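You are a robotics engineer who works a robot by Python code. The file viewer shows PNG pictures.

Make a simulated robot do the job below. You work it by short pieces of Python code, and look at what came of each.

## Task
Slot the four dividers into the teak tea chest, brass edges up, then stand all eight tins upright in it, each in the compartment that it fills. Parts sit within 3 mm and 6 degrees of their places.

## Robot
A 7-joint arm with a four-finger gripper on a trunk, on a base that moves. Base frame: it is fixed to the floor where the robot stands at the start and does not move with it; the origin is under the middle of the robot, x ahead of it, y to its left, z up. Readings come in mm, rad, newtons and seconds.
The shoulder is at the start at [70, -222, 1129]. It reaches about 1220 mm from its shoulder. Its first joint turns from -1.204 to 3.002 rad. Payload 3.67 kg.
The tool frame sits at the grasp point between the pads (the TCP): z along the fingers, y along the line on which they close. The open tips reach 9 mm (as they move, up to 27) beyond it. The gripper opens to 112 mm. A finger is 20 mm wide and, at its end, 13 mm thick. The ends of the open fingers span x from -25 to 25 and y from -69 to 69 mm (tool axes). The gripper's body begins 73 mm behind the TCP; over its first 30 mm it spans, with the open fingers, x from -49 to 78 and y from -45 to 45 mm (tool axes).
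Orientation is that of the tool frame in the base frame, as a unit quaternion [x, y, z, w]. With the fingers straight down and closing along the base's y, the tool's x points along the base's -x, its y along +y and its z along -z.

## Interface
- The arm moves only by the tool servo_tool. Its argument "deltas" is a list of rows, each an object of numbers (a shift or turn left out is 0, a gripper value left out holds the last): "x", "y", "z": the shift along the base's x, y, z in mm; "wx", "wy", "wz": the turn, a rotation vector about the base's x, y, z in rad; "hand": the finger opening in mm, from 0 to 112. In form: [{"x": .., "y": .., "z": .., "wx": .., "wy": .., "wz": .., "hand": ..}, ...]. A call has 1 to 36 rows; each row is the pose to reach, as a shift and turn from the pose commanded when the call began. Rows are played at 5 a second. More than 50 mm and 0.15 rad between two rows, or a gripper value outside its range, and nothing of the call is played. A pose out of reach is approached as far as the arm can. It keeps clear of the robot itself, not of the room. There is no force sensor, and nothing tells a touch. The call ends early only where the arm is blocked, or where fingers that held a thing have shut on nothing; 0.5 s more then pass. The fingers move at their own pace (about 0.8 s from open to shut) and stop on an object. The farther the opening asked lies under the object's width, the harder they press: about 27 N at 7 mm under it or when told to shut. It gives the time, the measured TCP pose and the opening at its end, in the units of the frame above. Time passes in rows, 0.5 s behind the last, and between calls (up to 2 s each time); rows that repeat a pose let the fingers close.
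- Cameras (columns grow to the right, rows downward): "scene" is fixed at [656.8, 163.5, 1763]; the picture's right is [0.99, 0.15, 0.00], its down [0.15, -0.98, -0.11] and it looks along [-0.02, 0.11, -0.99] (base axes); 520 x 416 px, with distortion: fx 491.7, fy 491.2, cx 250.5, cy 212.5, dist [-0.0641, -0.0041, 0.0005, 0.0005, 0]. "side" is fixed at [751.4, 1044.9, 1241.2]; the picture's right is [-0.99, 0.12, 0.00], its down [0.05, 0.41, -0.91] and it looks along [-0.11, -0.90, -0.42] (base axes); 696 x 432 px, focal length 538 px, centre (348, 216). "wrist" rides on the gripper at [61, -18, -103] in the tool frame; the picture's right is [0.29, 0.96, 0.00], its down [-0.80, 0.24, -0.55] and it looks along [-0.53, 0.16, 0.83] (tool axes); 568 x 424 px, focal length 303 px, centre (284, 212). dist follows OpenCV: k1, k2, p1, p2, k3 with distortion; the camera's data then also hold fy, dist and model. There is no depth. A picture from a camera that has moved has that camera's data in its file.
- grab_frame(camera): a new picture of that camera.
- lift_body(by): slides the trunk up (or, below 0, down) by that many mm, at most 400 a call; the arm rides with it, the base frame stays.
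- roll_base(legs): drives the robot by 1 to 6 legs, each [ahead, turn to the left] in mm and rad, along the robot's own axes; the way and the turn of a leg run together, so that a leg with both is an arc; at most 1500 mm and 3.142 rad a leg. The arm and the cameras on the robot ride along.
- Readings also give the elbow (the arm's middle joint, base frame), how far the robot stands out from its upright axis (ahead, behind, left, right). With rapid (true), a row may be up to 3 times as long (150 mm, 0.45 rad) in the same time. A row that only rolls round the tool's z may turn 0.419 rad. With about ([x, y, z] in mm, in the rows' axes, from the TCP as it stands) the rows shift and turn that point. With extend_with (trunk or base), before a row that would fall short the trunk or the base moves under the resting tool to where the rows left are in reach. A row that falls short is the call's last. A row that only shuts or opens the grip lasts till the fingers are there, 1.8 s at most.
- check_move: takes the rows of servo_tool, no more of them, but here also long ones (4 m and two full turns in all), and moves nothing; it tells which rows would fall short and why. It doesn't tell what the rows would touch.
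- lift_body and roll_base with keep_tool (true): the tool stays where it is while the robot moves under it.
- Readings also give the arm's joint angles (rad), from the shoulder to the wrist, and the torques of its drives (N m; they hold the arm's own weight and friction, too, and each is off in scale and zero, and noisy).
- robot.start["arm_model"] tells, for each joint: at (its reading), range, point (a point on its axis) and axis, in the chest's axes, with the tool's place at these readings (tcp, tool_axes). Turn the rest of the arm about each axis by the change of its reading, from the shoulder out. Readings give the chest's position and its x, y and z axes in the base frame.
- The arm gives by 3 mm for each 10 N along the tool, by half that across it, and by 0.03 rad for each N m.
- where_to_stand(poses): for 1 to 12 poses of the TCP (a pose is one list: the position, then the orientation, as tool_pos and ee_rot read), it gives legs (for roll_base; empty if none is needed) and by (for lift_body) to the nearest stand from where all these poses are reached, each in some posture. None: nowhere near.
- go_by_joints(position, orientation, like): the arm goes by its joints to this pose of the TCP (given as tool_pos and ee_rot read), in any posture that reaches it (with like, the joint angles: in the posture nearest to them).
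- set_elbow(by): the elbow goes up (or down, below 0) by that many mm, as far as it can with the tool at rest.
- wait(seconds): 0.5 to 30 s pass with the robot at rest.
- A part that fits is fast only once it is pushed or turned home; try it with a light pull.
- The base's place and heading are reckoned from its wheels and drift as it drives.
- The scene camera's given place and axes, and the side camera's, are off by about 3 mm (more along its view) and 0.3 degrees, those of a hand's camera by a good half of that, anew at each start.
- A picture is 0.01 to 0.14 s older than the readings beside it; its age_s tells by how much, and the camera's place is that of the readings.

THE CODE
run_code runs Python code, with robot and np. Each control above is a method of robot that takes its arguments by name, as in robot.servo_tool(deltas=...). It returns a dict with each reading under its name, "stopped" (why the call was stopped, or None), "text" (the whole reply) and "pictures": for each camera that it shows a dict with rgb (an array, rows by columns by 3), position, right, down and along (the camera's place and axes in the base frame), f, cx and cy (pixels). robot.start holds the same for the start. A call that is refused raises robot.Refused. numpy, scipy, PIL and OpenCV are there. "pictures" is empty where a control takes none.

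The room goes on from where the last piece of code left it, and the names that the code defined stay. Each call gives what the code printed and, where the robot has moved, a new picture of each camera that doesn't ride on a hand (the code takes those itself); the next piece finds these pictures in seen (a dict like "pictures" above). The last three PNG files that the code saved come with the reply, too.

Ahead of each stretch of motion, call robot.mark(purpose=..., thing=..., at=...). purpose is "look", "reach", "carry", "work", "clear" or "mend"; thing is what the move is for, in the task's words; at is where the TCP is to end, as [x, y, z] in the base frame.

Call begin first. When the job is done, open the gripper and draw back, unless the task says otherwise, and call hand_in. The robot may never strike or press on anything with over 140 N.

Request:
begin()

```text
The code runs in /workdir/runs/start0.
time_s: 0.0
tool_pos: [439.1, 458.8, 1088.5]
ee_rot: [0.0, 1.0, 0.001, 0.0]
width: 112.0
joint angles: [2.025, -0.333, 1.574, 1.454, 2.014, 1.48, -1.374]
joint torques: [36.24, 14.67, 18.3, -5.4, -0.03, 0.12, 0.03]
elbow: [501.5, -18.1, 1339.0]
trunk travel left (down, up): [-577.0, 263.0]
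robot x, y, heading: [-3.5, -3.2, -0.003]
stands out: [591.0, 280.0, 538.0, 307.0]
chest position: [0.6, 0.3, 1128.4]
chest axes: [[1.0, 0.0, -0.0002], [0.0, 1.0, -0.0001], [0.0002, 0.0001, 1.0]]
at 0 s; pictures: scene, side
```

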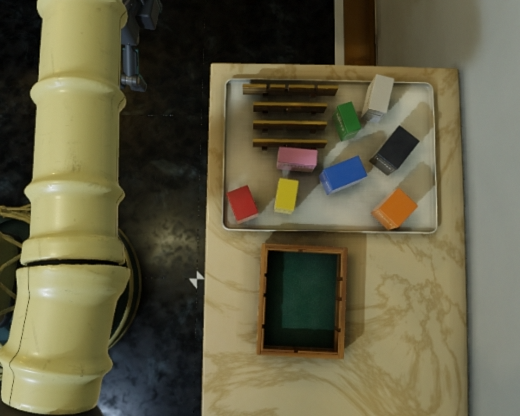

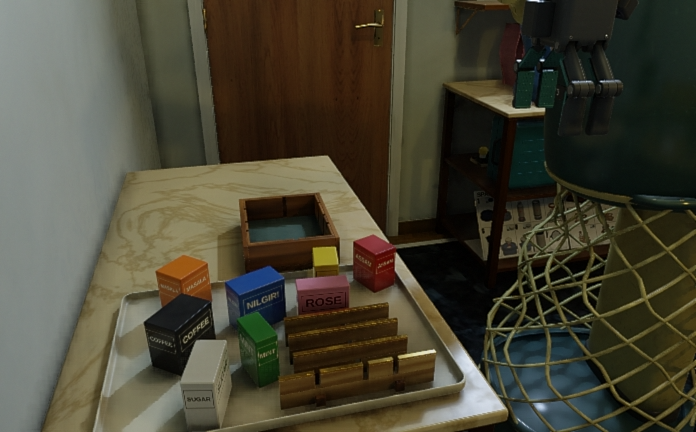

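```python
import cv2, json
from PIL import Image
print(robot.start.keys())
print(robot.start['text'])
print(robot.start['arm_model'])
for k,p in robot.start['pictures'].items():
    print(k,{a:b for a,b in p.items() if a!='rgb'})
def save(img,name,scale=1,crop=None):
    if crop: img=img[crop[1]:crop[3],crop[0]:crop[2]]
    if scale!=1: img=cv2.resize(img,None,fx=scale,fy=scale,interpolation=cv2.INTER_CUBIC)
    Image.fromarray(img).save(name)
P0=robot.start['pictures']
save(P0['scene']['rgb'],'a.png',5,(200,60,460,250))
save(P0['scene']['rgb'],'b.png',7,(240,230,370,370))
save(P0['side']['rgb'],'c.png',3,(90,170,490,432))
```

```text
dict_keys(['stopped', 'text', 'time_s', 'tool_pos', 'ee_rot', 'width', 'joint angles', 'joint torques', 'elbow', 'trunk travel left (down, up)', 'robot x, y, heading', 'stands out', 'chest position', 'chest axes', 'pictures', 'arm_model'])
time_s: 0.0
tool_pos: [439.1, 458.8, 1088.5]
ee_rot: [0.0, 1.0, 0.001, 0.0]
width: 112.0
joint angles: [2.025, -0.333, 1.574, 1.454, 2.014, 1.48, -1.374]
joint torques: [36.24, 14.67, 18.3, -5.4, -0.03, 0.12, 0.03]
elbow: [501.5, -18.1, 1339.0]
trunk travel left (down, up): [-577.0, 263.0]
robot x, y, heading: [-3.5, -3.2, -0.003]
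stands out: [591.0, 280.0, 538.0, 307.0]
chest position: [0.6, 0.3, 1128.4]
chest axes: [[1.0, 0.0, -0.0002], [0.0, 1.0, -0.0001], [0.0002, 0.0001, 1.0]]
{'at': [2.02458, -0.33301, 1.57429, 1.45456, 2.01463, 1.47934, -1.37375], 'range': [[-1.15192, 2.96706], [-0.40143, 2.56563], [-2.56563, 2.56563], [0.03491, 2.51327], [-2.86234, 2.86234], [-2.00713, 2.00713], [-3.00197, 3.00197]], 'point': [[69.8, -136.2, 0.1], [69.8, -221.6, 0.1], [202.3, -170.6, 64.7], [500.7, -17.0, 210.5], [502.9, 140.8, 212.1], [439.3, 459.6, 182.3], [439.3, 459.6, 127.3]], 'axis': [[0.0, -1.0, -0.0001], [0.4385, 0.0001, -0.8987], [0.8494, 0.3268, 0.4144], [-0.4375, -0.0033, 0.8992], [-0.1948, 0.9766, -0.0912], [-0.9807, -0.1957, -0.0003], [0.0002, 0.0002, -1.0]], 'slides': [False, False, False, False, False, False, False], 'tcp': [439.3, 459.6, -39.2], 'tool_axes': [[-1.0, 0.0001, -0.0002], [0.0001, 1.0, 0.0002], [0.0002, 0.0002, -1.0]]}
scene {'position': array([ 656.8,  163.5, 1763. ]), 'right': array([0.9889, 0.1486, 0.    ]), 'down': array([ 0.1477, -0.9828, -0.1106]), 'along': array([-0.0164,  0.1094, -0.9939]), 'f': 491.7, 'cx': 250.5, 'cy': 212.5, 'fy': 491.2, 'dist': array([-0.0641, -0.0041,  0.0005,  0.0005,  0.    ]), 'model': 'radial', 'age_s': 0.025}
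wrist {'position': array([ 378.6,  441.5, 1191.9]), 'right': array([-2.883e-01,  9.575e-01, -8.000e-04]), 'down': array([0.7971, 0.2404, 0.5539]), 'along': array([ 0.5307,  0.1591, -0.8326]), 'f': 303.1, 'cx': 284.0, 'cy': 212.0, 'age_s': 0.03}
side {'position': array([ 751.4, 1044.9, 1241.2]), 'right': array([-0.9931,  0.117 ,  0.    ]), 'down': array([ 0.0488,  0.4143, -0.9088]), 'along': array([-0.1063, -0.9026, -0.4172]), 'f': 537.7, 'cx': 348.0, 'cy': 216.0, 'age_s': 0.022}
at 0 s; pictures: a.png, b.png, c.png
```

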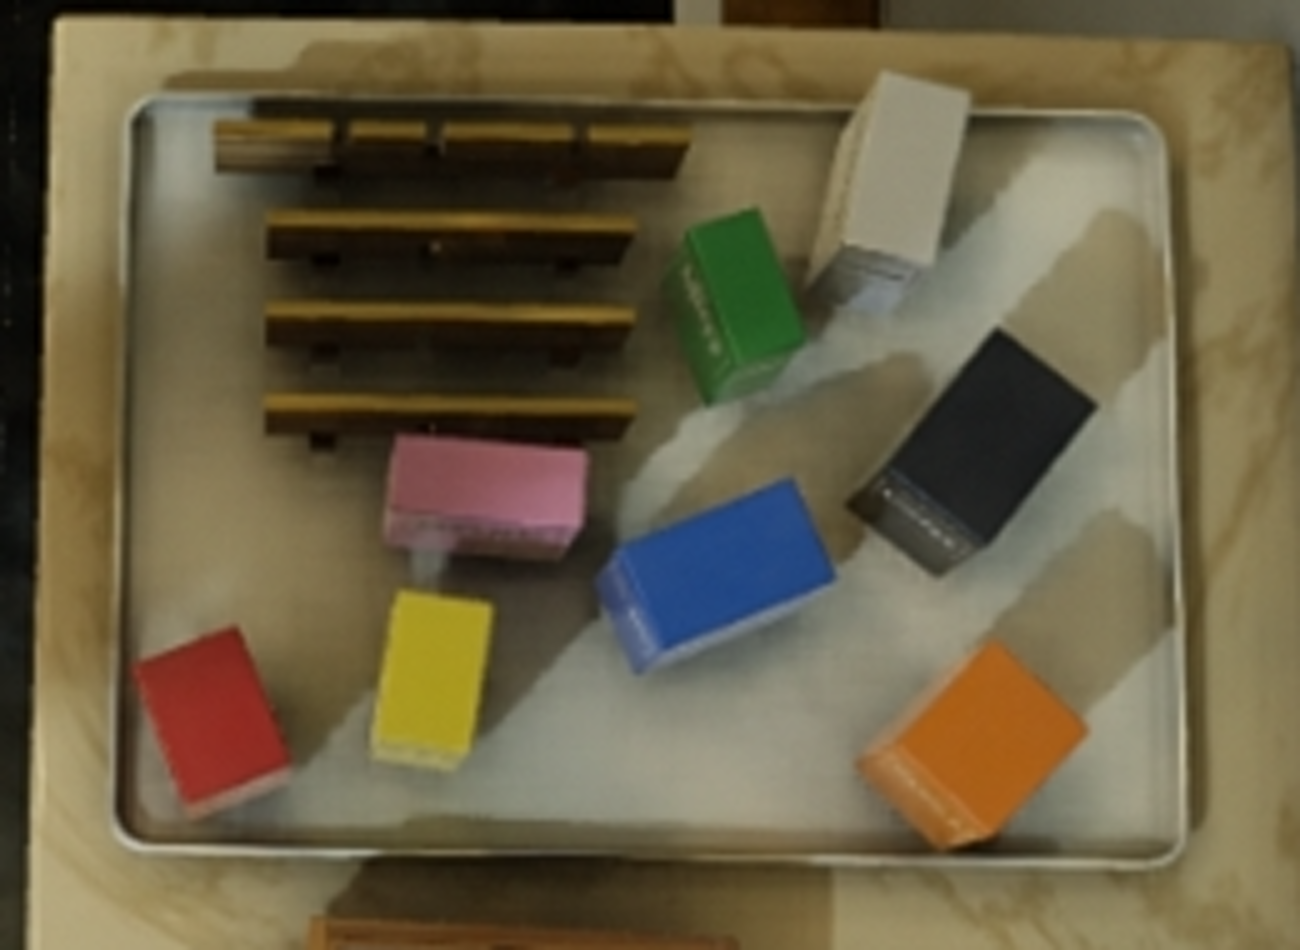

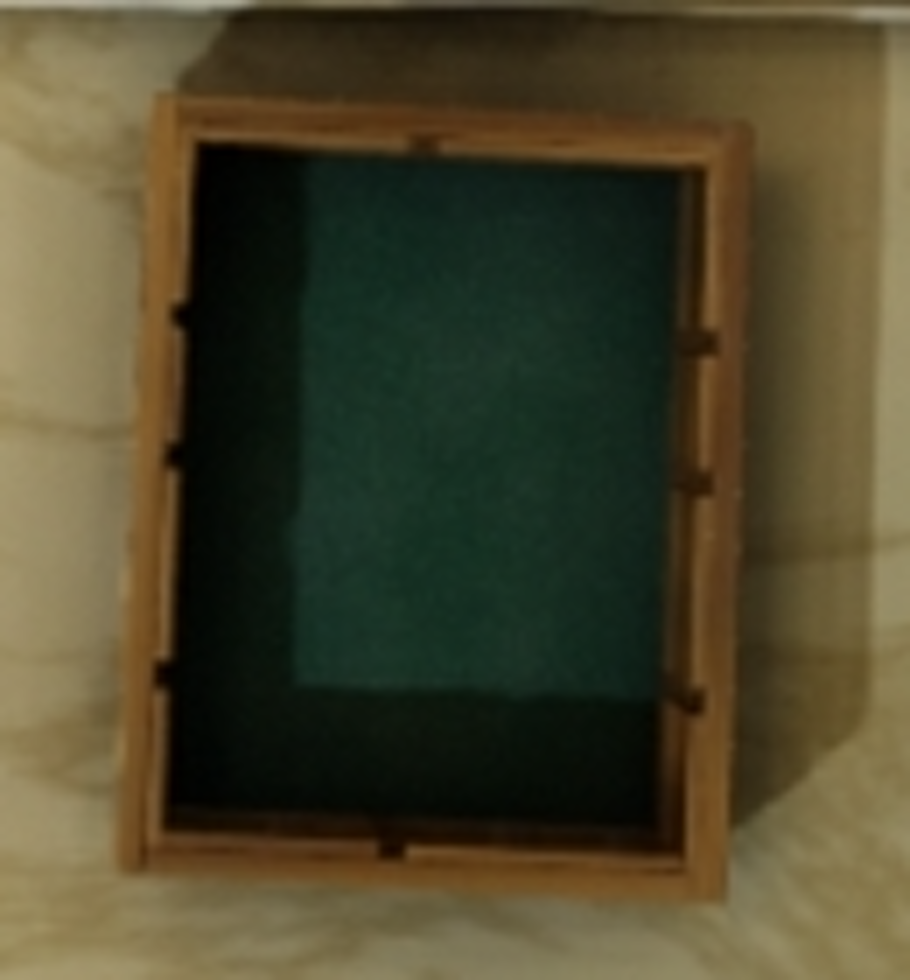

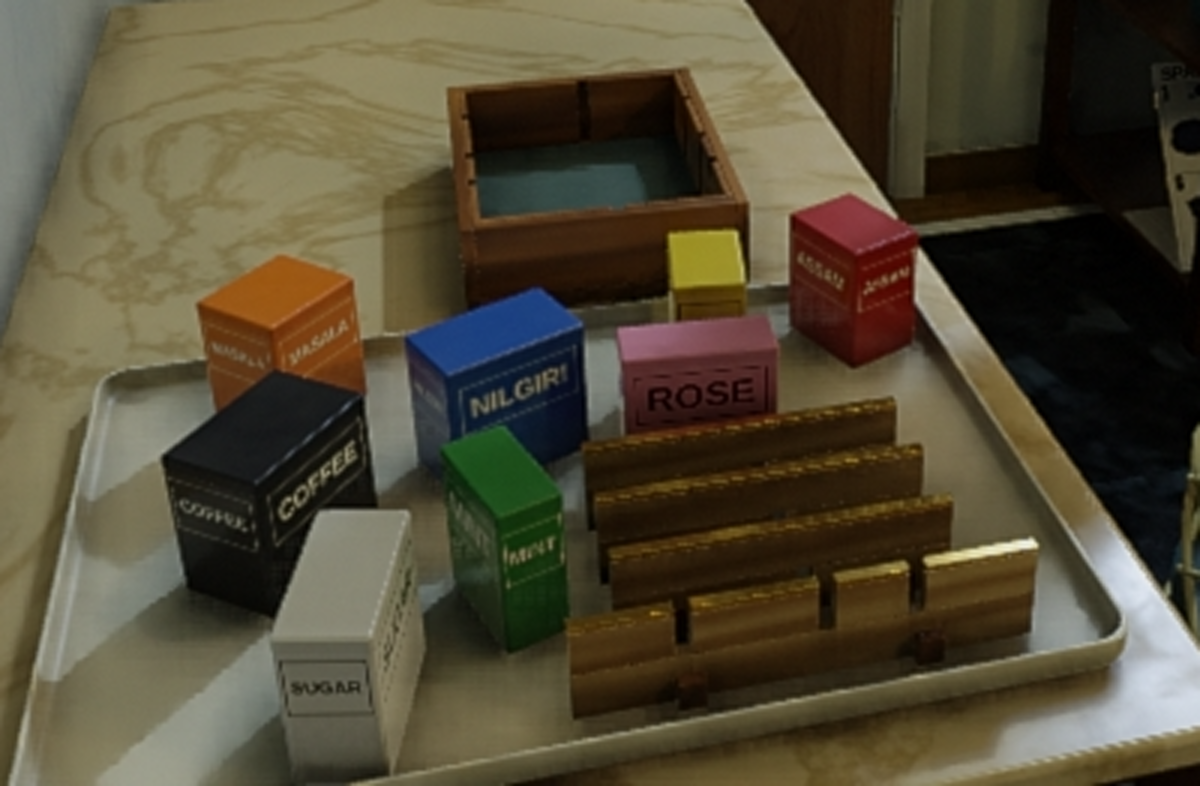

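```python
def grab(cam,n=1):
    ims=[]
    for i in range(n):
        r=robot.grab_frame(camera=cam)
        p=r['pictures'][cam]
        ims.append(p['rgb'].astype(float))
    p=dict(p); p['rgb']=np.clip(np.mean(ims,0)+.5,0,255).astype(np.uint8); p['flt']=np.mean(ims,0)
    p['r']={k:v for k,v in r.items() if k!='pictures'}
    return p
W0=grab('wrist',3); S0=grab('scene',6); D0=grab('side',6)
print(W0['r'])
def gam(img,g=0.6): return (255*(np.asarray(img)/255.)**g).astype(np.uint8)
save(W0['rgb'],'a.png',2)
save(gam(S0['flt']),'b.png',10,(235,70,345,160))
save(gam(D0['flt']),'c.png',7,(265,290,450,420))
```

```text
{'stopped': None, 'text': 'taken', 'taken': ''}
at 0 s; pictures: a.png, b.png, c.png
```

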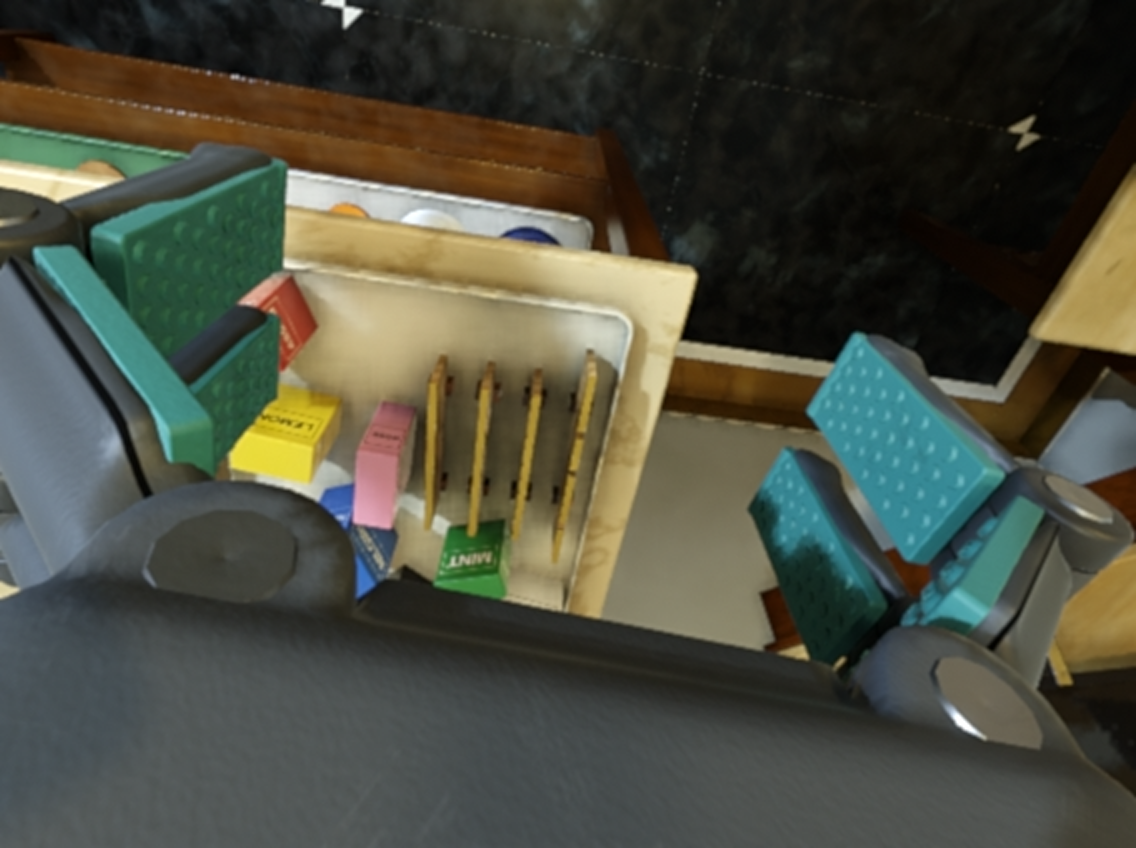

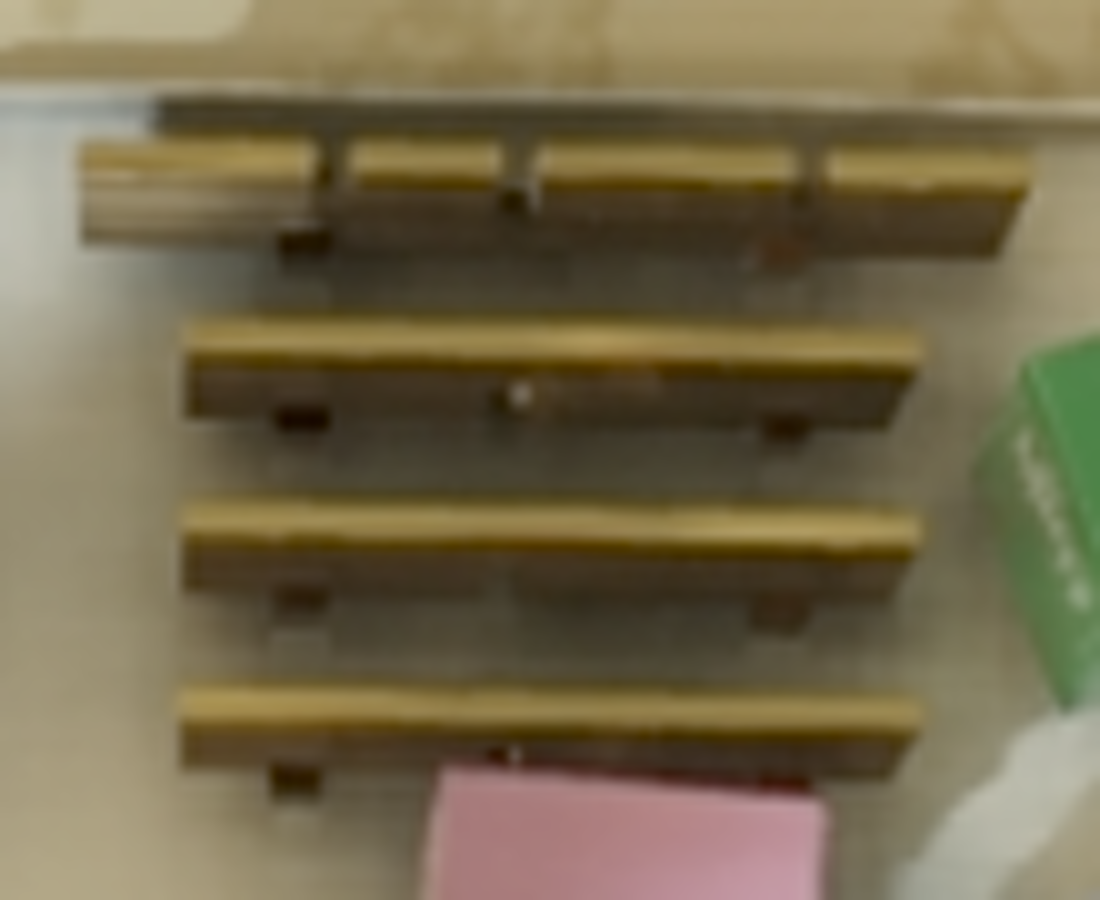

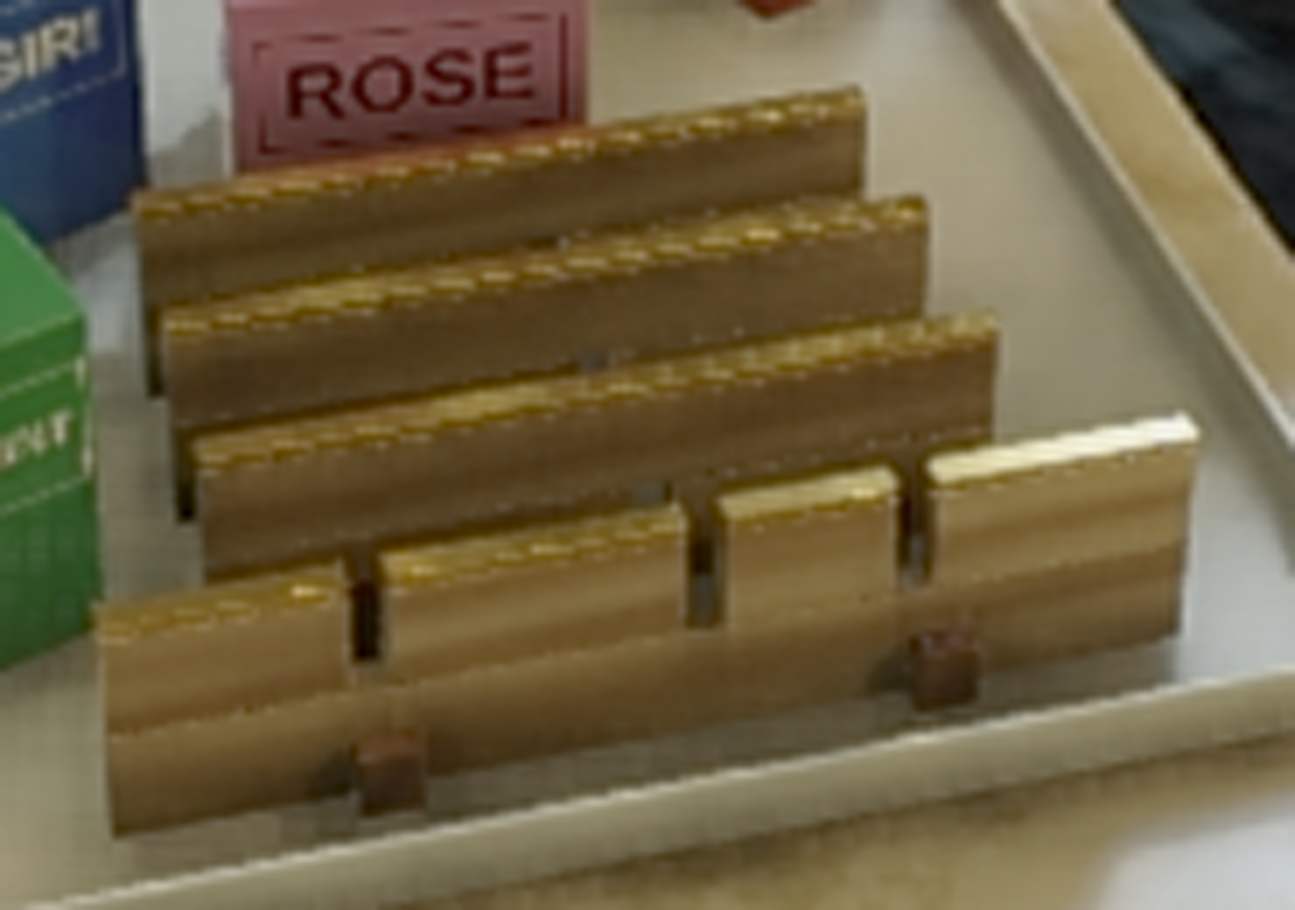

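```python
from scipy.spatial.transform import Rotation as Rot
from scipy.optimize import least_squares
np.set_printoptions(precision=2,suppress=True,linewidth=160)
def camR(p):
    R=np.array([p['right'],p['down'],p['along']],float)
    u,s,vt=np.linalg.svd(R); return u@vt
def proj(p,X):
    X=np.asarray(X,float); c=(X-p['position'])@camR(p).T
    x=c[...,0]/c[...,2]; y=c[...,1]/c[...,2]
    if 'dist' in p:
        k1,k2,p1,p2,k3=p['dist']; r2=x*x+y*y; k=1+k1*r2+k2*r2**2+k3*r2**3
        x,y=x*k+2*p1*x*y+p2*(r2+2*x*x), y*k+p1*(r2+2*y*y)+2*p2*x*y
    return np.stack([p['f']*x+p['cx'],p.get('fy',p['f'])*y+p['cy']],-1)
def ray(p,uv):
    xd=(uv[0]-p['cx'])/p['f']; yd=(uv[1]-p['cy'])/p.get('fy',p['f']); x,y=xd,yd
    if 'dist' in p:
        k1,k2,p1,p2,k3=p['dist']
        for i in range(20):
            r2=x*x+y*y; k=1+k1*r2+k2*r2**2+k3*r2**3
            x,y=(xd-2*p1*x*y-p2*(r2+2*x*x))/k,(yd-p1*(r2+2*y*y)-2*p2*x*y)/k
    d=np.array([x,y,1])@camR(p); return d/np.linalg.norm(d)
def onz(p,uv,z):
    d=ray(p,uv); o=np.array(p['position']); return o+d*(z-o[2])/d[2]
def tri(obs):
    A=np.zeros((3,3)); b=np.zeros(3)
    for p,uv in obs:
        d=ray(p,uv); M=np.eye(3)-np.outer(d,d); A+=M; b+=M@p['position']
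    X=np.linalg.solve(A,b)
    return X,[np.round(proj(p,X)-uv,1) for p,uv in obs]
def U(u,v,s,c): return np.array([c[0]+u/s,c[1]+v/s])
sa=lambda u,v:U(u,v,5,(200,60)); sb=lambda u,v:U(u,v,7,(240,230)); dc=lambda u,v:U(u,v,3,(90,170))
s2=lambda u,v:U(u,v,10,(235,70)); d2=lambda u,v:U(u,v,7,(265,290))
pts={
'L left':(s2(80,160),d2(1192,420)),'L right':(s2(1030,170),d2(100,612)),
's1 left':(s2(185,337),d2(995,318)),'s1 right':(s2(922,347),d2(195,445)),
's2 left':(s2(182,520),d2(925,200)),'s2 right':(s2(922,530),d2(163,317)),
's3 left':(s2(180,703),d2(862,92)),'s3 right':(s2(921,713),d2(135,198)),
'L right bot':(s2(1003,240),d2(113,830)),
'chest NW':(sb(155,93),dc(748,203)),'chest NE':(sb(752,122),dc(460,232)),'chest SE':(sb(725,902),dc(447,88)),'chest SW':(sb(118,868),dc(689,68)),
'red1':(sa(135,662),dc(918,235)),'red2':(sa(237,625),dc(857,254)),'red3':(sa(291,765),dc(790,214)),'red4':(sa(190,805),dc(850,194)),
'white1':(sa(884,71),dc(372,641)),'white2':(sa(971,92),dc(272,640)),'white3':(sa(932,265),dc(317,510)),'white4':(sa(843,243),dc(410,511)),
'black1':(sa(998,327),dc(257,484)),'black2':(sa(1098,405),dc(163,459)),'black3':(sa(987,545),dc(275,371)),'black4':(sa(886,467),dc(363,394)),
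'blue1':(sa(792,477),dc(445,363)),'blue2':(sa(837,577),dc(405,337)),'blue3':(sa(664,651),dc(539,287)),'blue4':(sa(620,549),dc(584,323)),
'or1':(sa(997,640),dc(273,331)),'or2':(sa(1088,732),dc(197,304)),'or3':(sa(985,838),dc(281,255)),'or4':(sa(893,745),dc(354,279)),
'gr1':(sa(685,230),dc(562,496)),'gr2':(sa(757,208),dc(499,520)),'gr3':(sa(806,338),dc(441,447)),'gr4':(sa(733,365),dc(503,426)),
'pk1':(sa(397,434),dc(778,346)),'pk2':(sa(588,450),dc(622,361)),'pk3':(sa(583,526),dc(617,327)),'pk4':(sa(390,510),dc(768,316)),
'ye1':(sa(398,590),dc(745,283)),'ye2':(sa(494,602),dc(671,287)),'ye3':(sa(470,752),dc(668,232)),'ye4':(sa(374,738),dc(738,230)),
'table NW':(sa(55,17),np.array([507,415])),
}
T={}
for k,(a,b) in pts.items():
    X,e=tri([(S0,a),(D0,b)]); T[k]=X; print(k,X,e)
```

```text
L left [584.07 521.48 809.52] [array([-1.8, -0.7]), array([-3.1,  0.2])]
L right [775.74 547.7  808.98] [array([-1.1, -0.2]), array([-2. , -0.1])]
s1 left [611.39 487.71 808.89] [array([-1.4, -0.5]), array([-2.3,  0.1])]
s1 right [758.87 507.25 809.48] [array([-1.1, -0.2]), array([-1.7, -0.1])]
s2 left [616.67 449.9  809.01] [array([-1.3, -0.4]), array([-2. ,  0.1])]
s2 right [763.81 469.6  809.27] [array([-1. , -0.2]), array([-1.6, -0.1])]
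s3 left [621.98 412.51 809.48] [array([-1.2, -0.4]), array([-1.8,  0.1])]
s3 right [768.47 432.12 809.8 ] [array([-1. , -0.2]), array([-1.5, -0.1])]
L right bot [776.86 549.82 763.41] [array([-1.5, -0.2]), array([-2.7, -0.1])]
chest NW [670.38 212.24 815.69] [array([-0.9, -0.2]), array([-1., -0.])]
chest NE [834.4  228.46 815.58] [array([-0.8, -0.1]), array([-1. , -0.1])]
chest SE [854.93  18.52 816.32] [array([-0.7, -0.1]), array([-0.7, -0.1])]
chest SW [690.64   3.98 817.1 ] [array([-1.2, -0.3]), array([-1.1, -0. ])]
red1 [588.69 297.71 834.67] [array([-1.3, -0.5]), array([-1.7,  0.1])]
red2 [625.03 317.34 836.23] [array([-1.4, -0.4]), array([-1.8,  0.1])]
red3 [653.54 267.11 835.62] [array([-1.3, -0.4]), array([-1.6,  0. ])]
red4 [617.49 246.48 835.37] [array([-1.5, -0.5]), array([-1.8,  0.1])]
white1 [845.39 576.35 832.72] [array([-1.4, -0.1]), array([-2.6, -0.2])]
white2 [880.83 572.68 833.66] [array([-1.3, -0. ]), array([-2.3, -0.2])]
white3 [873.91 499.27 834.5 ] [array([-0.8, -0. ]), array([-1.3, -0.1])]
white4 [837.59 503.01 833.63] [array([-1.2, -0.1]), array([-1.9, -0.2])]
black1 [901.72 478.3  834.29] [array([-1.2, -0. ]), array([-1.9, -0.2])]
black2 [944.73 453.68 832.76] [array([-1.2,  0. ]), array([-1.8, -0.3])]
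black3 [907.7  391.48 833.88] [array([-0.9, -0. ]), array([-1.3, -0.2])]
black4 [865.16 416.06 834.19] [array([-0.9, -0.1]), array([-1.3, -0.1])]
blue1 [828.61 404.93 840.69] [array([-0.7, -0.1]), array([-1. , -0.1])]
blue2 [850.93 370.01 834.87] [array([-1.1, -0.1]), array([-1.5, -0.2])]
blue3 [788.32 331.37 835.84] [array([-1.2, -0.2]), array([-1.5, -0.1])]
blue4 [766.39 368.29 835.47] [array([-1.2, -0.2]), array([-1.6, -0.1])]
or1 [915.07 355.02 833.83] [array([-1.3, -0.1]), array([-1.7, -0.3])]
or2 [955.32 324.93 833.79] [array([-0.7, -0. ]), array([-0.8, -0.1])]
or3 [921.26 278.59 833.74] [array([-0.3, -0. ]), array([-0.3, -0.1])]
or4 [881.15 308.74 833.83] [array([-0.7, -0.1]), array([-0.9, -0.1])]
gr1 [776.21 499.2  832.58] [array([-0.9, -0.1]), array([-1.4, -0.1])]
gr2 [802.14 512.24 833.04] [array([-1.3, -0.2]), array([-2.2, -0.1])]
gr3 [827.71 462.19 834.97] [array([-1.1, -0.1]), array([-1.6, -0.1])]
gr4 [801.62 447.61 833.44] [array([-0.8, -0.1]), array([-1.1, -0.1])]
pk1 [675.62 400.35 835.58] [array([-1. , -0.3]), array([-1.4,  0. ])]
pk2 [749.16 404.96 835.83] [array([-1.2, -0.2]), array([-1.6, -0.1])]
pk3 [750.87 374.96 836.14] [array([-1.3, -0.2]), array([-1.8, -0.1])]
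pk4 [677.09 370.6  834.34] [array([-1.1, -0.3]), array([-1.5,  0. ])]
ye1 [684.87 339.76 835.79] [array([-0.9, -0.2]), array([-1.2, -0. ])]
ye2 [721.99 340.43 836.41] [array([-0.8, -0.2]), array([-1.1, -0. ])]
ye3 [720.51 281.84 836.55] [array([-1. , -0.2]), array([-1.3, -0. ])]
ye4 [683.38 281.96 835.47] [array([-1.2, -0.3]), array([-1.5, -0. ])]
table NW [506.15 582.38 753.55] [array([-0.8, -0.4]), array([-1.5,  0.1])]
at 0 s; pictures: none, as the robot has not moved
```

```python
R0=Rot.from_quat([0,1,0,0])
def Ry(deg): return Rot.from_euler('z',deg,degrees=True)*R0
def pose(p,deg): return [float(v) for v in p]+[float(v) for v in Ry(deg).as_quat()]
tins={}
for k,n in dict(red='red',white='white',black='black',blue='blue',orange='or',green='gr',pink='pk',yellow='ye').items():
    C=np.array([T[n+str(i)] for i in (1,2,3,4)])
    a=(C[1]-C[0]+C[2]-C[3])/2; b=(C[2]-C[1]+C[3]-C[0])/2
    if np.linalg.norm(a)<np.linalg.norm(b): a,b=b,a
    ang=(np.degrees(np.arctan2(a[1],a[0]))+90)%180-90
    tins[k]=dict(c=C.mean(0),L=np.linalg.norm(a[:2]),W=np.linalg.norm(b[:2]),ang=ang); print(k,tins[k])
poses=[pose([680,535,815],7.8),pose([755,115,815],-84.6),pose([755,115,930],-84.6),pose([768,60,815],5.4)]+[pose(t['c'],t['ang']) for t in tins.values()]
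r=robot.where_to_stand(poses=poses); print(r['text'])
for uv in [(211,64),(207,200),(203,415),(458,70),(467,415)]: print(onz(S0,uv,755))
save(S0['rgb'],'a.png',2); save(gam(D0['flt']),'b.png',2)
```

```text
red {'c': array([621.19, 282.16, 835.47]), 'L': np.float64(58.264270834312285), 'W': np.float64(41.41473797283976), 'ang': np.float64(-60.53973272836605)}
white {'c': array([859.43, 537.83, 833.63]), 'L': np.float64(73.73860369090409), 'W': np.float64(36.07182055611043), 'ang': np.float64(84.27132826289258)}
black {'c': array([904.83, 434.88, 833.78]), 'L': np.float64(72.28699459284441), 'W': np.float64(49.34266949096932), 'ang': np.float64(59.40153558994024)}
blue {'c': array([808.56, 368.65, 836.72]), 'L': np.float64(72.89039491481853), 'W': np.float64(42.18634577009379), 'ang': np.float64(31.091463923955217)}
orange {'c': array([918.2 , 316.82, 833.8 ]), 'L': np.float64(57.44657117255265), 'W': np.float64(50.21368093638813), 'ang': np.float64(53.724921565007435)}
green {'c': array([801.92, 480.31, 833.51]), 'L': np.float64(56.85492979749837), 'W': np.float64(29.44959963955163), 'ang': np.float64(-63.359791694394715)}
pink {'c': array([713.19, 387.72, 835.47]), 'L': np.float64(73.79603003455406), 'W': np.float64(29.91549654492465), 'ang': np.float64(3.4830463325624805)}
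yellow {'c': array([702.68, 311.  , 836.06]), 'L': np.float64(58.21484221017167), 'W': np.float64(37.12914586616879), 'ang': np.float64(88.53560851400482)}
legs: [[0.0, 0.785], [318.2, 0.0], [0.0, -0.785]]
by: 0.0
[508.34 579.81 755.  ]
[547.23 286.83 755.  ]
[ 606.82 -141.79  755.  ]
[1039.16  649.65  755.  ]
[1133.38  -67.65  755.  ]
at 0 s; pictures: scene, side, a.png, b.png
```

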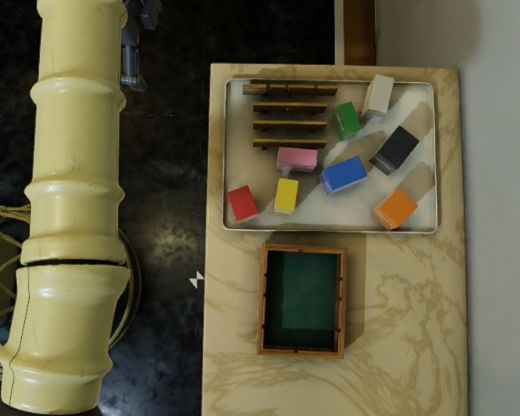

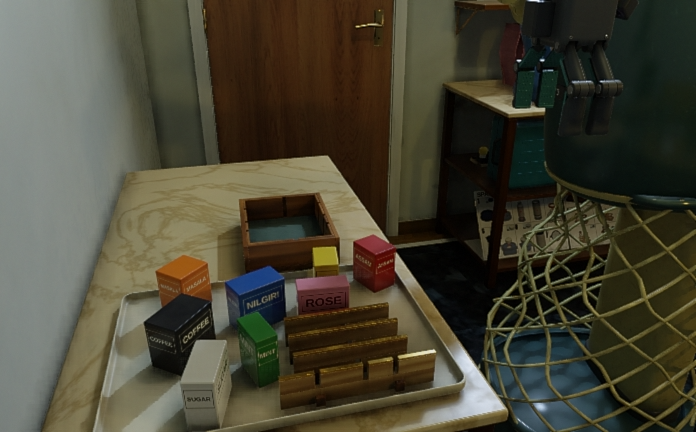

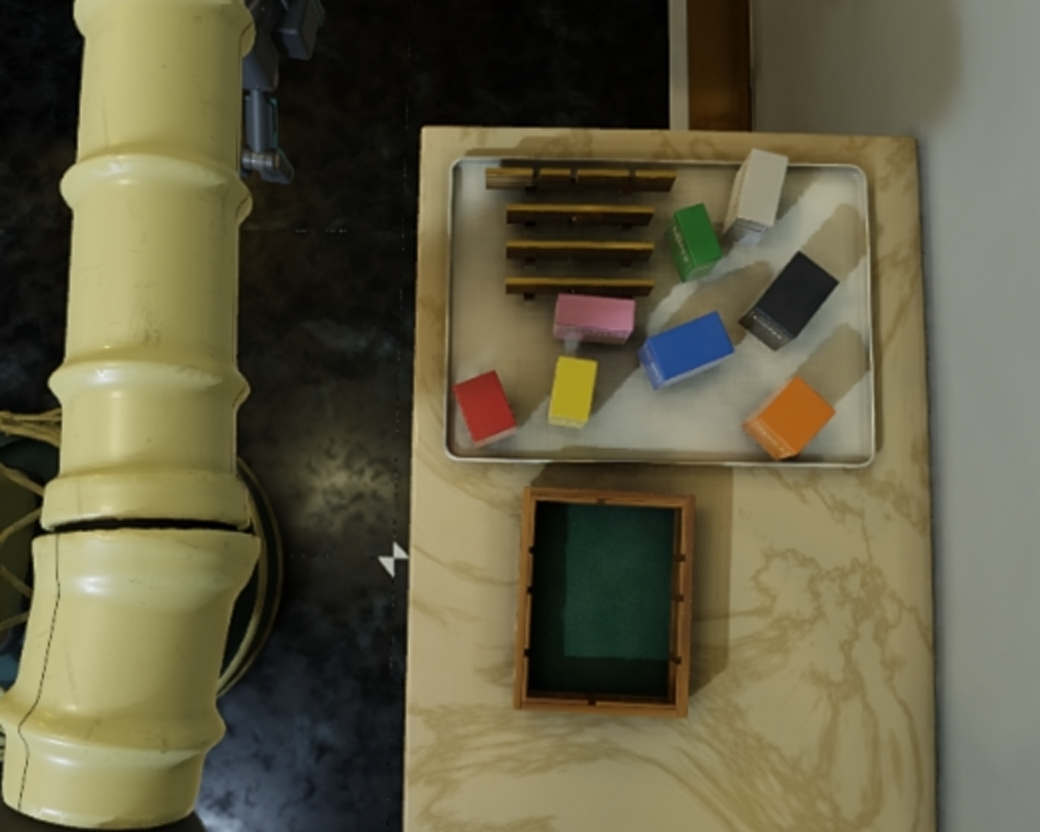

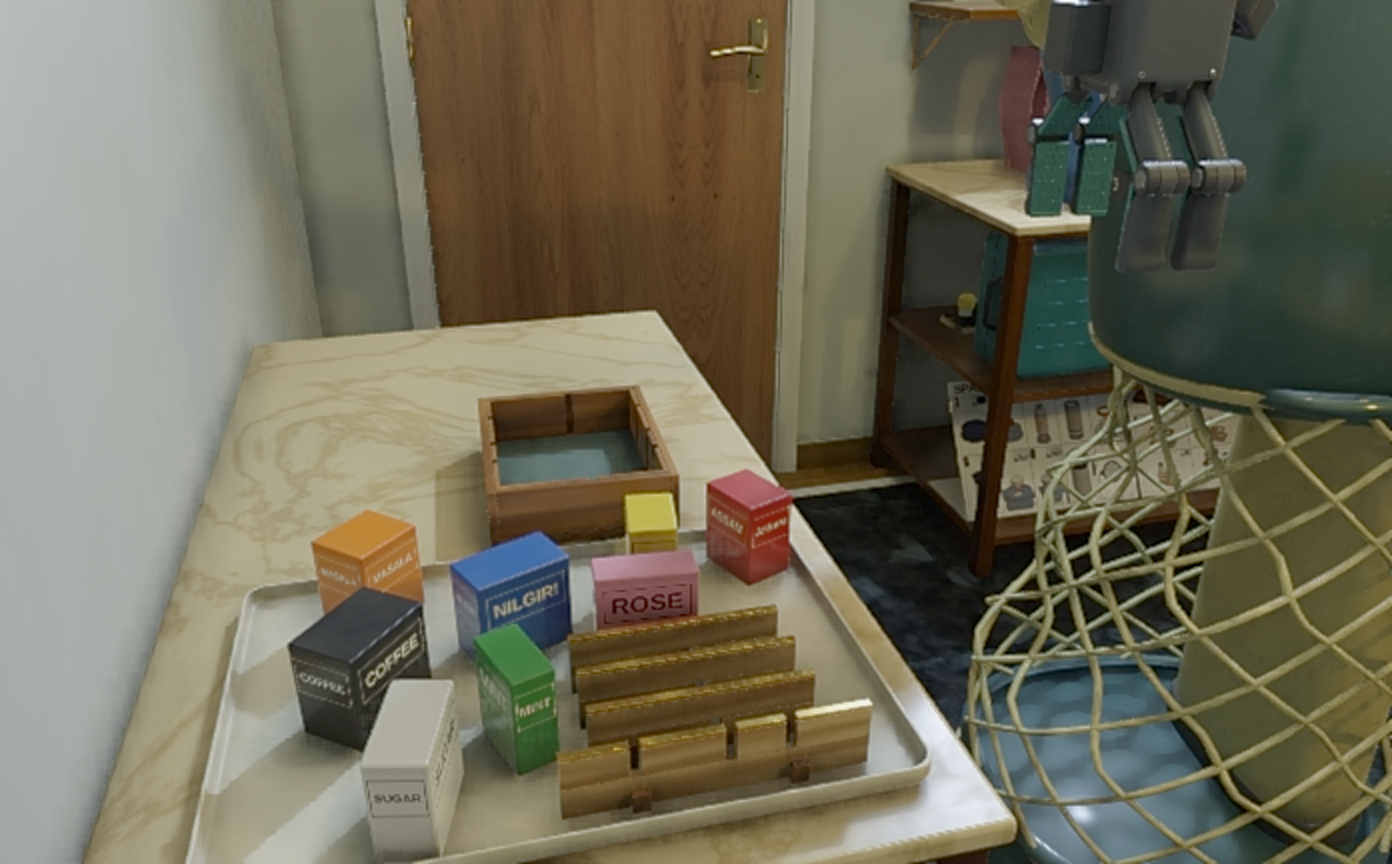

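```python
AM=robot.start['arm_model']; q0=np.array(AM['at']); PT=np.array(AM['point']); AX=np.array(AM['axis']); RG=np.array(AM['range'])
def fk(q):
    R=np.eye(3); t=np.zeros(3); P=[]
    for i in range(7):
        P.append(R@PT[i]+t)
        Ri=Rot.from_rotvec(AX[i]/np.linalg.norm(AX[i])*(q[i]-q0[i])).as_matrix()
        t=t+R@(PT[i]-Ri@PT[i]); R=R@Ri
    return R@np.array(AM['tcp'])+t, R@np.array(AM['tool_axes']).T, P
def ik(p,deg,base,qi):
    Rb=Rot.from_euler('z',base[2]).as_matrix(); pc=Rb.T@(np.array(p)-[base[0],base[1],1128.4]); Rc=Rb.T@Ry(deg).as_matrix()
    def f(q):
        a,R,_=fk(q); return np.r_[a-pc,300*Rot.from_matrix(R@Rc.T).as_rotvec(),2*(q-qi)[:6]]
    s=least_squares(f,np.clip(qi,RG[:,0]+.01,RG[:,1]-.01),bounds=(RG[:,0],RG[:,1]))
    return s.x,np.linalg.norm(s.fun[:6]),Rb@fk(s.x)[2][3]+[base[0],base[1],1128.4]
for L,th in [(120,.65),(130,.55)]:
    base=(L/th*np.sin(th),L/th*(1-np.cos(th)),th); print(base)
    qa,_,_=ik([439,459,1088],0,base,q0); print(qa)
    for p,dg in [([680,535,815],7.8),([755,115,815],-84.6),([755,115,930],-84.6),([730,35,840],5.4),([859,538,840],-5.7),([859,538,950],-5.7),([905,435,840],-30),([918,317,840],53.7),([621,282,840],-60),([702,311,840],-91)]:
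        print(p,dg,*ik(p,dg,base,qa))
```

```text
(np.float64(111.72672105896115), np.float64(37.6460679601743), 0.65)
[ 2.01  0.3   1.52  2.01  1.99  1.47 -0.82]
[680, 535, 815] 7.8 [ 1.7   0.35  1.22  1.62  1.68  1.26 -1.39] 0.00621632321825559 [ 786.44   87.81 1179.21]
[755, 115, 815] -84.6 [ 1.75  1.23  1.15  2.23  1.47  1.34 -0.02] 0.01792459169135393 [ 755.01 -352.51 1151.18]
[755, 115, 930] -84.6 [ 1.88  1.25  1.27  2.24  1.64  1.51 -0.04] 0.014263453835038128 [ 745.18 -365.5  1178.64]
[730, 35, 840] 5.4 [ 1.76  1.43  1.21  2.35  1.46  1.43 -1.66] 0.020685137630215896 [ 694.16 -439.31 1134.92]
[859, 538, 840] -5.7 [ 1.69  0.38  1.23  1.28  1.76  1.32 -1.54] 0.01146554099234233 [ 791.85   74.61 1173.04]
[859, 538, 950] -5.7 [ 1.79  0.39  1.28  1.28  1.83  1.44 -1.55] 0.012050095891716942 [ 787.11   65.32 1227.03]
[905, 435, 840] -30 [ 1.71  0.57  1.21  1.42  1.73  1.31 -1.16] 0.006897003837053631 [ 815.05  -22.98 1179.18]
[918, 317, 840] 53.7 [ 1.75  0.79  1.19  1.61  1.69  1.31 -2.65] 0.005845239904127625 [ 818.28 -138.04 1182.56]
[621, 282, 840] -60 [ 1.77  0.79  1.19  2.25  1.53  1.3  -0.01] 0.014127189747523647 [ 817.13 -137.5  1192.92]
[702, 311, 840] -91 [1.77 0.79 1.19 2.07 1.58 1.29 0.35] 0.011426642742811353 [ 817.15 -137.63 1192.67]
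(np.float64(123.54425411088307), np.float64(34.85784024048047), 0.55)
[ 2.01  0.18  1.54  1.96  1.99  1.46 -0.85]
[680, 535, 815] 7.8 [ 1.69  0.21  1.23  1.56  1.7   1.26 -1.42] 0.006253592311823905 [ 776.26   85.64 1179.64]
[755, 115, 815] -84.6 [1.76 1.07 1.15 2.2  1.49 1.31 0.01] 0.017816594425046454 [ 764.71 -348.87 1164.74]
[755, 115, 930] -84.6 [ 1.88  1.1   1.26  2.22  1.66  1.46 -0.02] 0.014183156913537108 [ 752.75 -363.91 1200.11]
[730, 35, 840] 5.4 [ 1.77  1.27  1.19  2.33  1.48  1.39 -1.63] 0.020627831850997973 [ 709.95 -437.44 1151.22]
[859, 538, 840] -5.7 [ 1.67  0.24  1.24  1.21  1.78  1.33 -1.56] 0.012885558868781052 [ 781.32   75.59 1170.24]
[859, 538, 950] -5.7 [ 1.78  0.25  1.29  1.21  1.84  1.44 -1.57] 0.013496352396988818 [ 776.62   66.93 1226.13]
[905, 435, 840] -30 [ 1.7   0.43  1.22  1.36  1.75  1.31 -1.18] 0.007363116465084211 [ 808.91  -21.87 1178.68]
[918, 317, 840] 53.7 [ 1.73  0.65  1.2   1.57  1.71  1.3  -2.65] 0.005634321313476819 [ 816.71 -136.82 1185.81]
[621, 282, 840] -60 [ 1.77  0.64  1.2   2.21  1.55  1.28 -0.01] 0.013898423115198549 [ 814.76 -135.81 1201.56]
[702, 311, 840] -91 [1.77 0.65 1.2  2.03 1.6  1.28 0.34] 0.011214174881588101 [ 814.97 -135.96 1200.06]
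at 0 s; pictures: none, as the robot has not moved
```

```python
robot.mark(purpose='reach',thing='long divider',at=[680,535,818])
r=robot.roll_base(legs=[[100,0.6]],keep_tool=True); print(r['text'])
last=r
W1=grab('wrist',3); W1['read']=r; W0['read']=robot.start
S1=grab('scene',4); D1=grab('side',4)
print({k:W1[k] for k in ('position','right','down','along')})
save(W1['rgb'],'a.png',2)
```

```text
time_s: 5.8
tool_pos: [440.4, 461.1, 1088.8]
ee_rot: [-0.003, 1.0, 0.0, -0.001]
width: 112.0
joint angles: [2.066, 0.255, 1.454, 1.948, 2.025, 1.415, -0.918]
joint torques: [40.12, 2.78, 18.3, -5.13, 0.14, 0.21, -0.05]
elbow: [704.4, 62.6, 1371.8]
trunk travel left (down, up): [-577.0, 263.0]
robot x, y, heading: [94.8, 31.2, 0.597]
stands out: [619.0, 280.0, 300.0, 388.0]
chest position: [96.5, 29.9, 1128.2]
chest axes: [[0.8244, 0.5659, -0.0003], [-0.5659, 0.8244, -0.0002], [0.0001, 0.0003, 1.0]]
{'position': array([ 379.8,  443.1, 1191.8]), 'right': array([-0.29,  0.96,  0.  ]), 'down': array([0.8 , 0.24, 0.55]), 'along': array([ 0.53,  0.16, -0.83])}
at 6 s; pictures: scene, side, a.png
```

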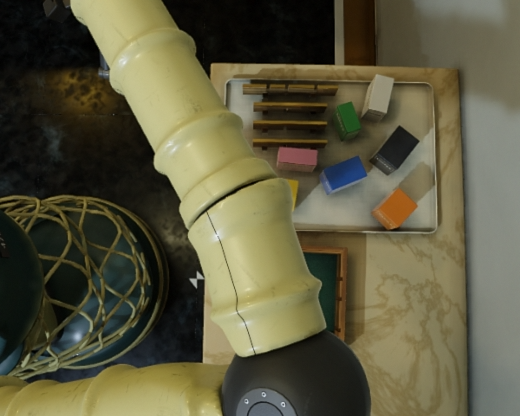

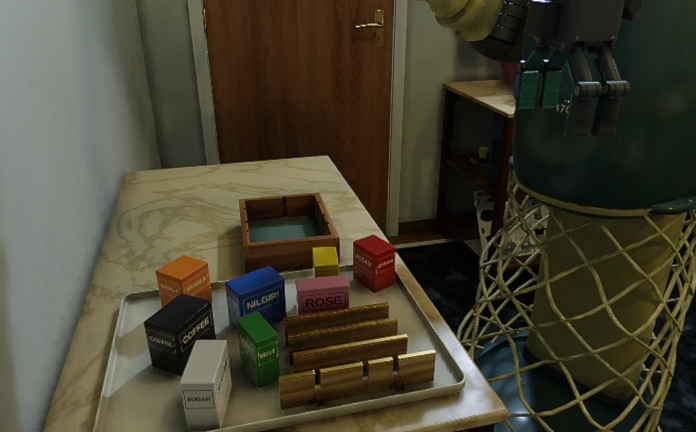

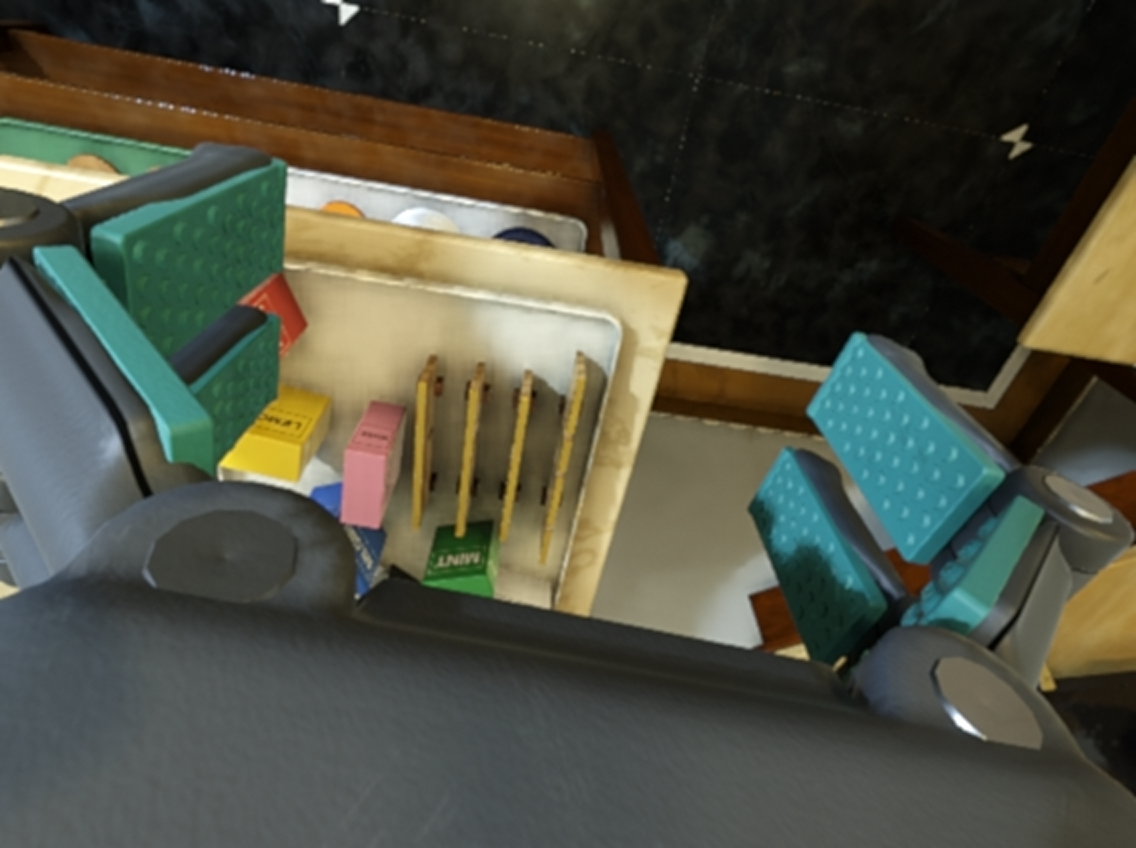

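```python
from scipy.interpolate import PchipInterpolator
cmd=dict(p=np.array(last['tool_pos'],float),R=Rot.from_quat(last['ee_rot']),h=112.)
LOG=[]
def yaw_of(R): return (R*R0.inv()).as_euler('zyx',degrees=True)[0]
def play(poses,check=False):
    """poses: list of (p,R,hand or None)"""
    global last
    rows=[]
    for p,R,h in poses:
        d=np.array(p)-cmd['p']; w=(R*cmd['R'].inv()).as_rotvec()
        row=dict(x=d[0],y=d[1],z=d[2],wx=w[0],wy=w[1],wz=w[2]); row={k:float(v) for k,v in row.items()}
        if h is not None: row['hand']=float(h)
        rows.append(row)
    if check:
        r=robot.check_move(deltas=rows); print(len(rows),r['text']); return r
    r=robot.servo_tool(deltas=rows); last=r
    cmd['p']=np.array(poses[-1][0],float); cmd['R']=poses[-1][1]
    for p,R,h in poses:
        if h is not None: cmd['h']=h
    Rm=Rot.from_quat(r['ee_rot'])
    print('t',r['time_s'],'rows',len(rows),'stopped',r['stopped'],'pos',r['tool_pos'],'err',np.array(r['tool_pos'])-cmd['p'],'rot err mrad',1000*(Rm*cmd['R'].inv()).as_rotvec(),'w',r['width'])
    print('  q',r['joint angles'],'tau',r['joint torques'],'trunk',r['trunk travel left (down, up)'])
    if r['stopped']: print(r['text'])
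    LOG.append((dict(cmd),{k:v for k,v in r.items() if k!='pictures'}))
    return r
def path(way,R1=None,hand=None,v=40,blend=30,rot=(0,1),hspan=(0,1),acc=14,wmax=0.135):
    """flowing path through way points (corners rounded), turn and finger change spread over a share of the way"""
    W=[cmd['p']]+[np.array(w,float) for w in way]; pts=[W[0]]
    for i in range(1,len(W)-1):
        a,b,c=W[i-1],W[i],W[i+1]; la=np.linalg.norm(b-a); lc=np.linalg.norm(c-b)
        bl=blend[i-1] if np.iterable(blend) else blend
        p0=b+(a-b)/la*min(bl,la*(.999 if i==1 else .5)); p2=b+(c-b)/lc*min(bl,lc*(.999 if i==len(W)-2 else .5))
        for t in np.linspace(0,1,20): pts.append((1-t)**2*p0+2*t*(1-t)*b+t*t*p2)
    pts.append(W[-1]); pts=np.array(pts); s=np.r_[0,np.cumsum(np.linalg.norm(np.diff(pts,axis=0),axis=1))]; L=max(s[-1],1e-3)
    if R1 is None: R1=cmd['R']
    w=(R1*cmd['R'].inv()).as_rotvec(); A=np.linalg.norm(w)
    g=np.linspace(0,L,2001); fr=np.clip((g/L-rot[0])/(rot[1]-rot[0]),0,1)
    vm=np.minimum(v,wmax/np.maximum(A*np.gradient(fr,g),1e-9)); vm[0]=vm[-1]=min(vm.min(),.5); ds=g[1]
    for i in range(1,len(g)): vm[i]=min(vm[i],np.sqrt(vm[i-1]**2+2*acc*ds))
    for i in range(len(g)-2,-1,-1): vm[i]=min(vm[i],np.sqrt(vm[i+1]**2+2*acc*ds))
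    t=np.r_[0,np.cumsum(ds/((vm[1:]+vm[:-1])/2))]; n=max(1,int(np.ceil(t[-1])))
    out=[]
    for k in range(1,n+1):
        sk=np.interp(k/n*t[-1],t,g); p=np.array([np.interp(sk,s,pts[:,j]) for j in range(3)])
        f=np.interp(sk,g,fr); h=None
        if hand is not None:
            fh=np.clip((sk/L-hspan[0])/(hspan[1]-hspan[0]),0,1)
            h=cmd['h']+(hand-cmd['h'])*fh
            if abs(h-hand)<4 and fh>0: h=hand
            if fh==0: h=None
        out.append((p,Rot.from_rotvec(w*f)*cmd['R'],h))
    return out
WP={}
def wpic(name,n=3):
    p=grab('wrist',n); p['read']={k:v for k,v in last.items() if k!='pictures'}; p['cmd']=dict(cmd); WP[name]=p; return p
robot.mark(purpose='reach',thing='long divider',at=[680,532,818])
pp=path([[680,531,960],[680,531,895]],Ry(7.6),hand=34,blend=60)
play(pp,check=True)
r=play(pp); print(r['pictures'].keys())
p=wpic('L_above'); save(p['rgb'],'a.png',2)
D2=grab('side',4); D2['read']=p['read']
```

```text
12 every row is in reach
t 8.6 rows 12 stopped None pos [680.2, 531.7, 892.8] err [ 0.2  0.7 -2.2] rot err mrad [ 0.    0.   -0.57] w 33.4
  q [1.787, 0.298, 1.251, 1.566, 1.784, 1.325, -1.464] tau [50.05, -0.9, 20.15, -1.02, -0.15, -0.03, 0.02] trunk [-577.0, 263.0]
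dict_keys([])
at 9 s; pictures: scene, side, a.png
```

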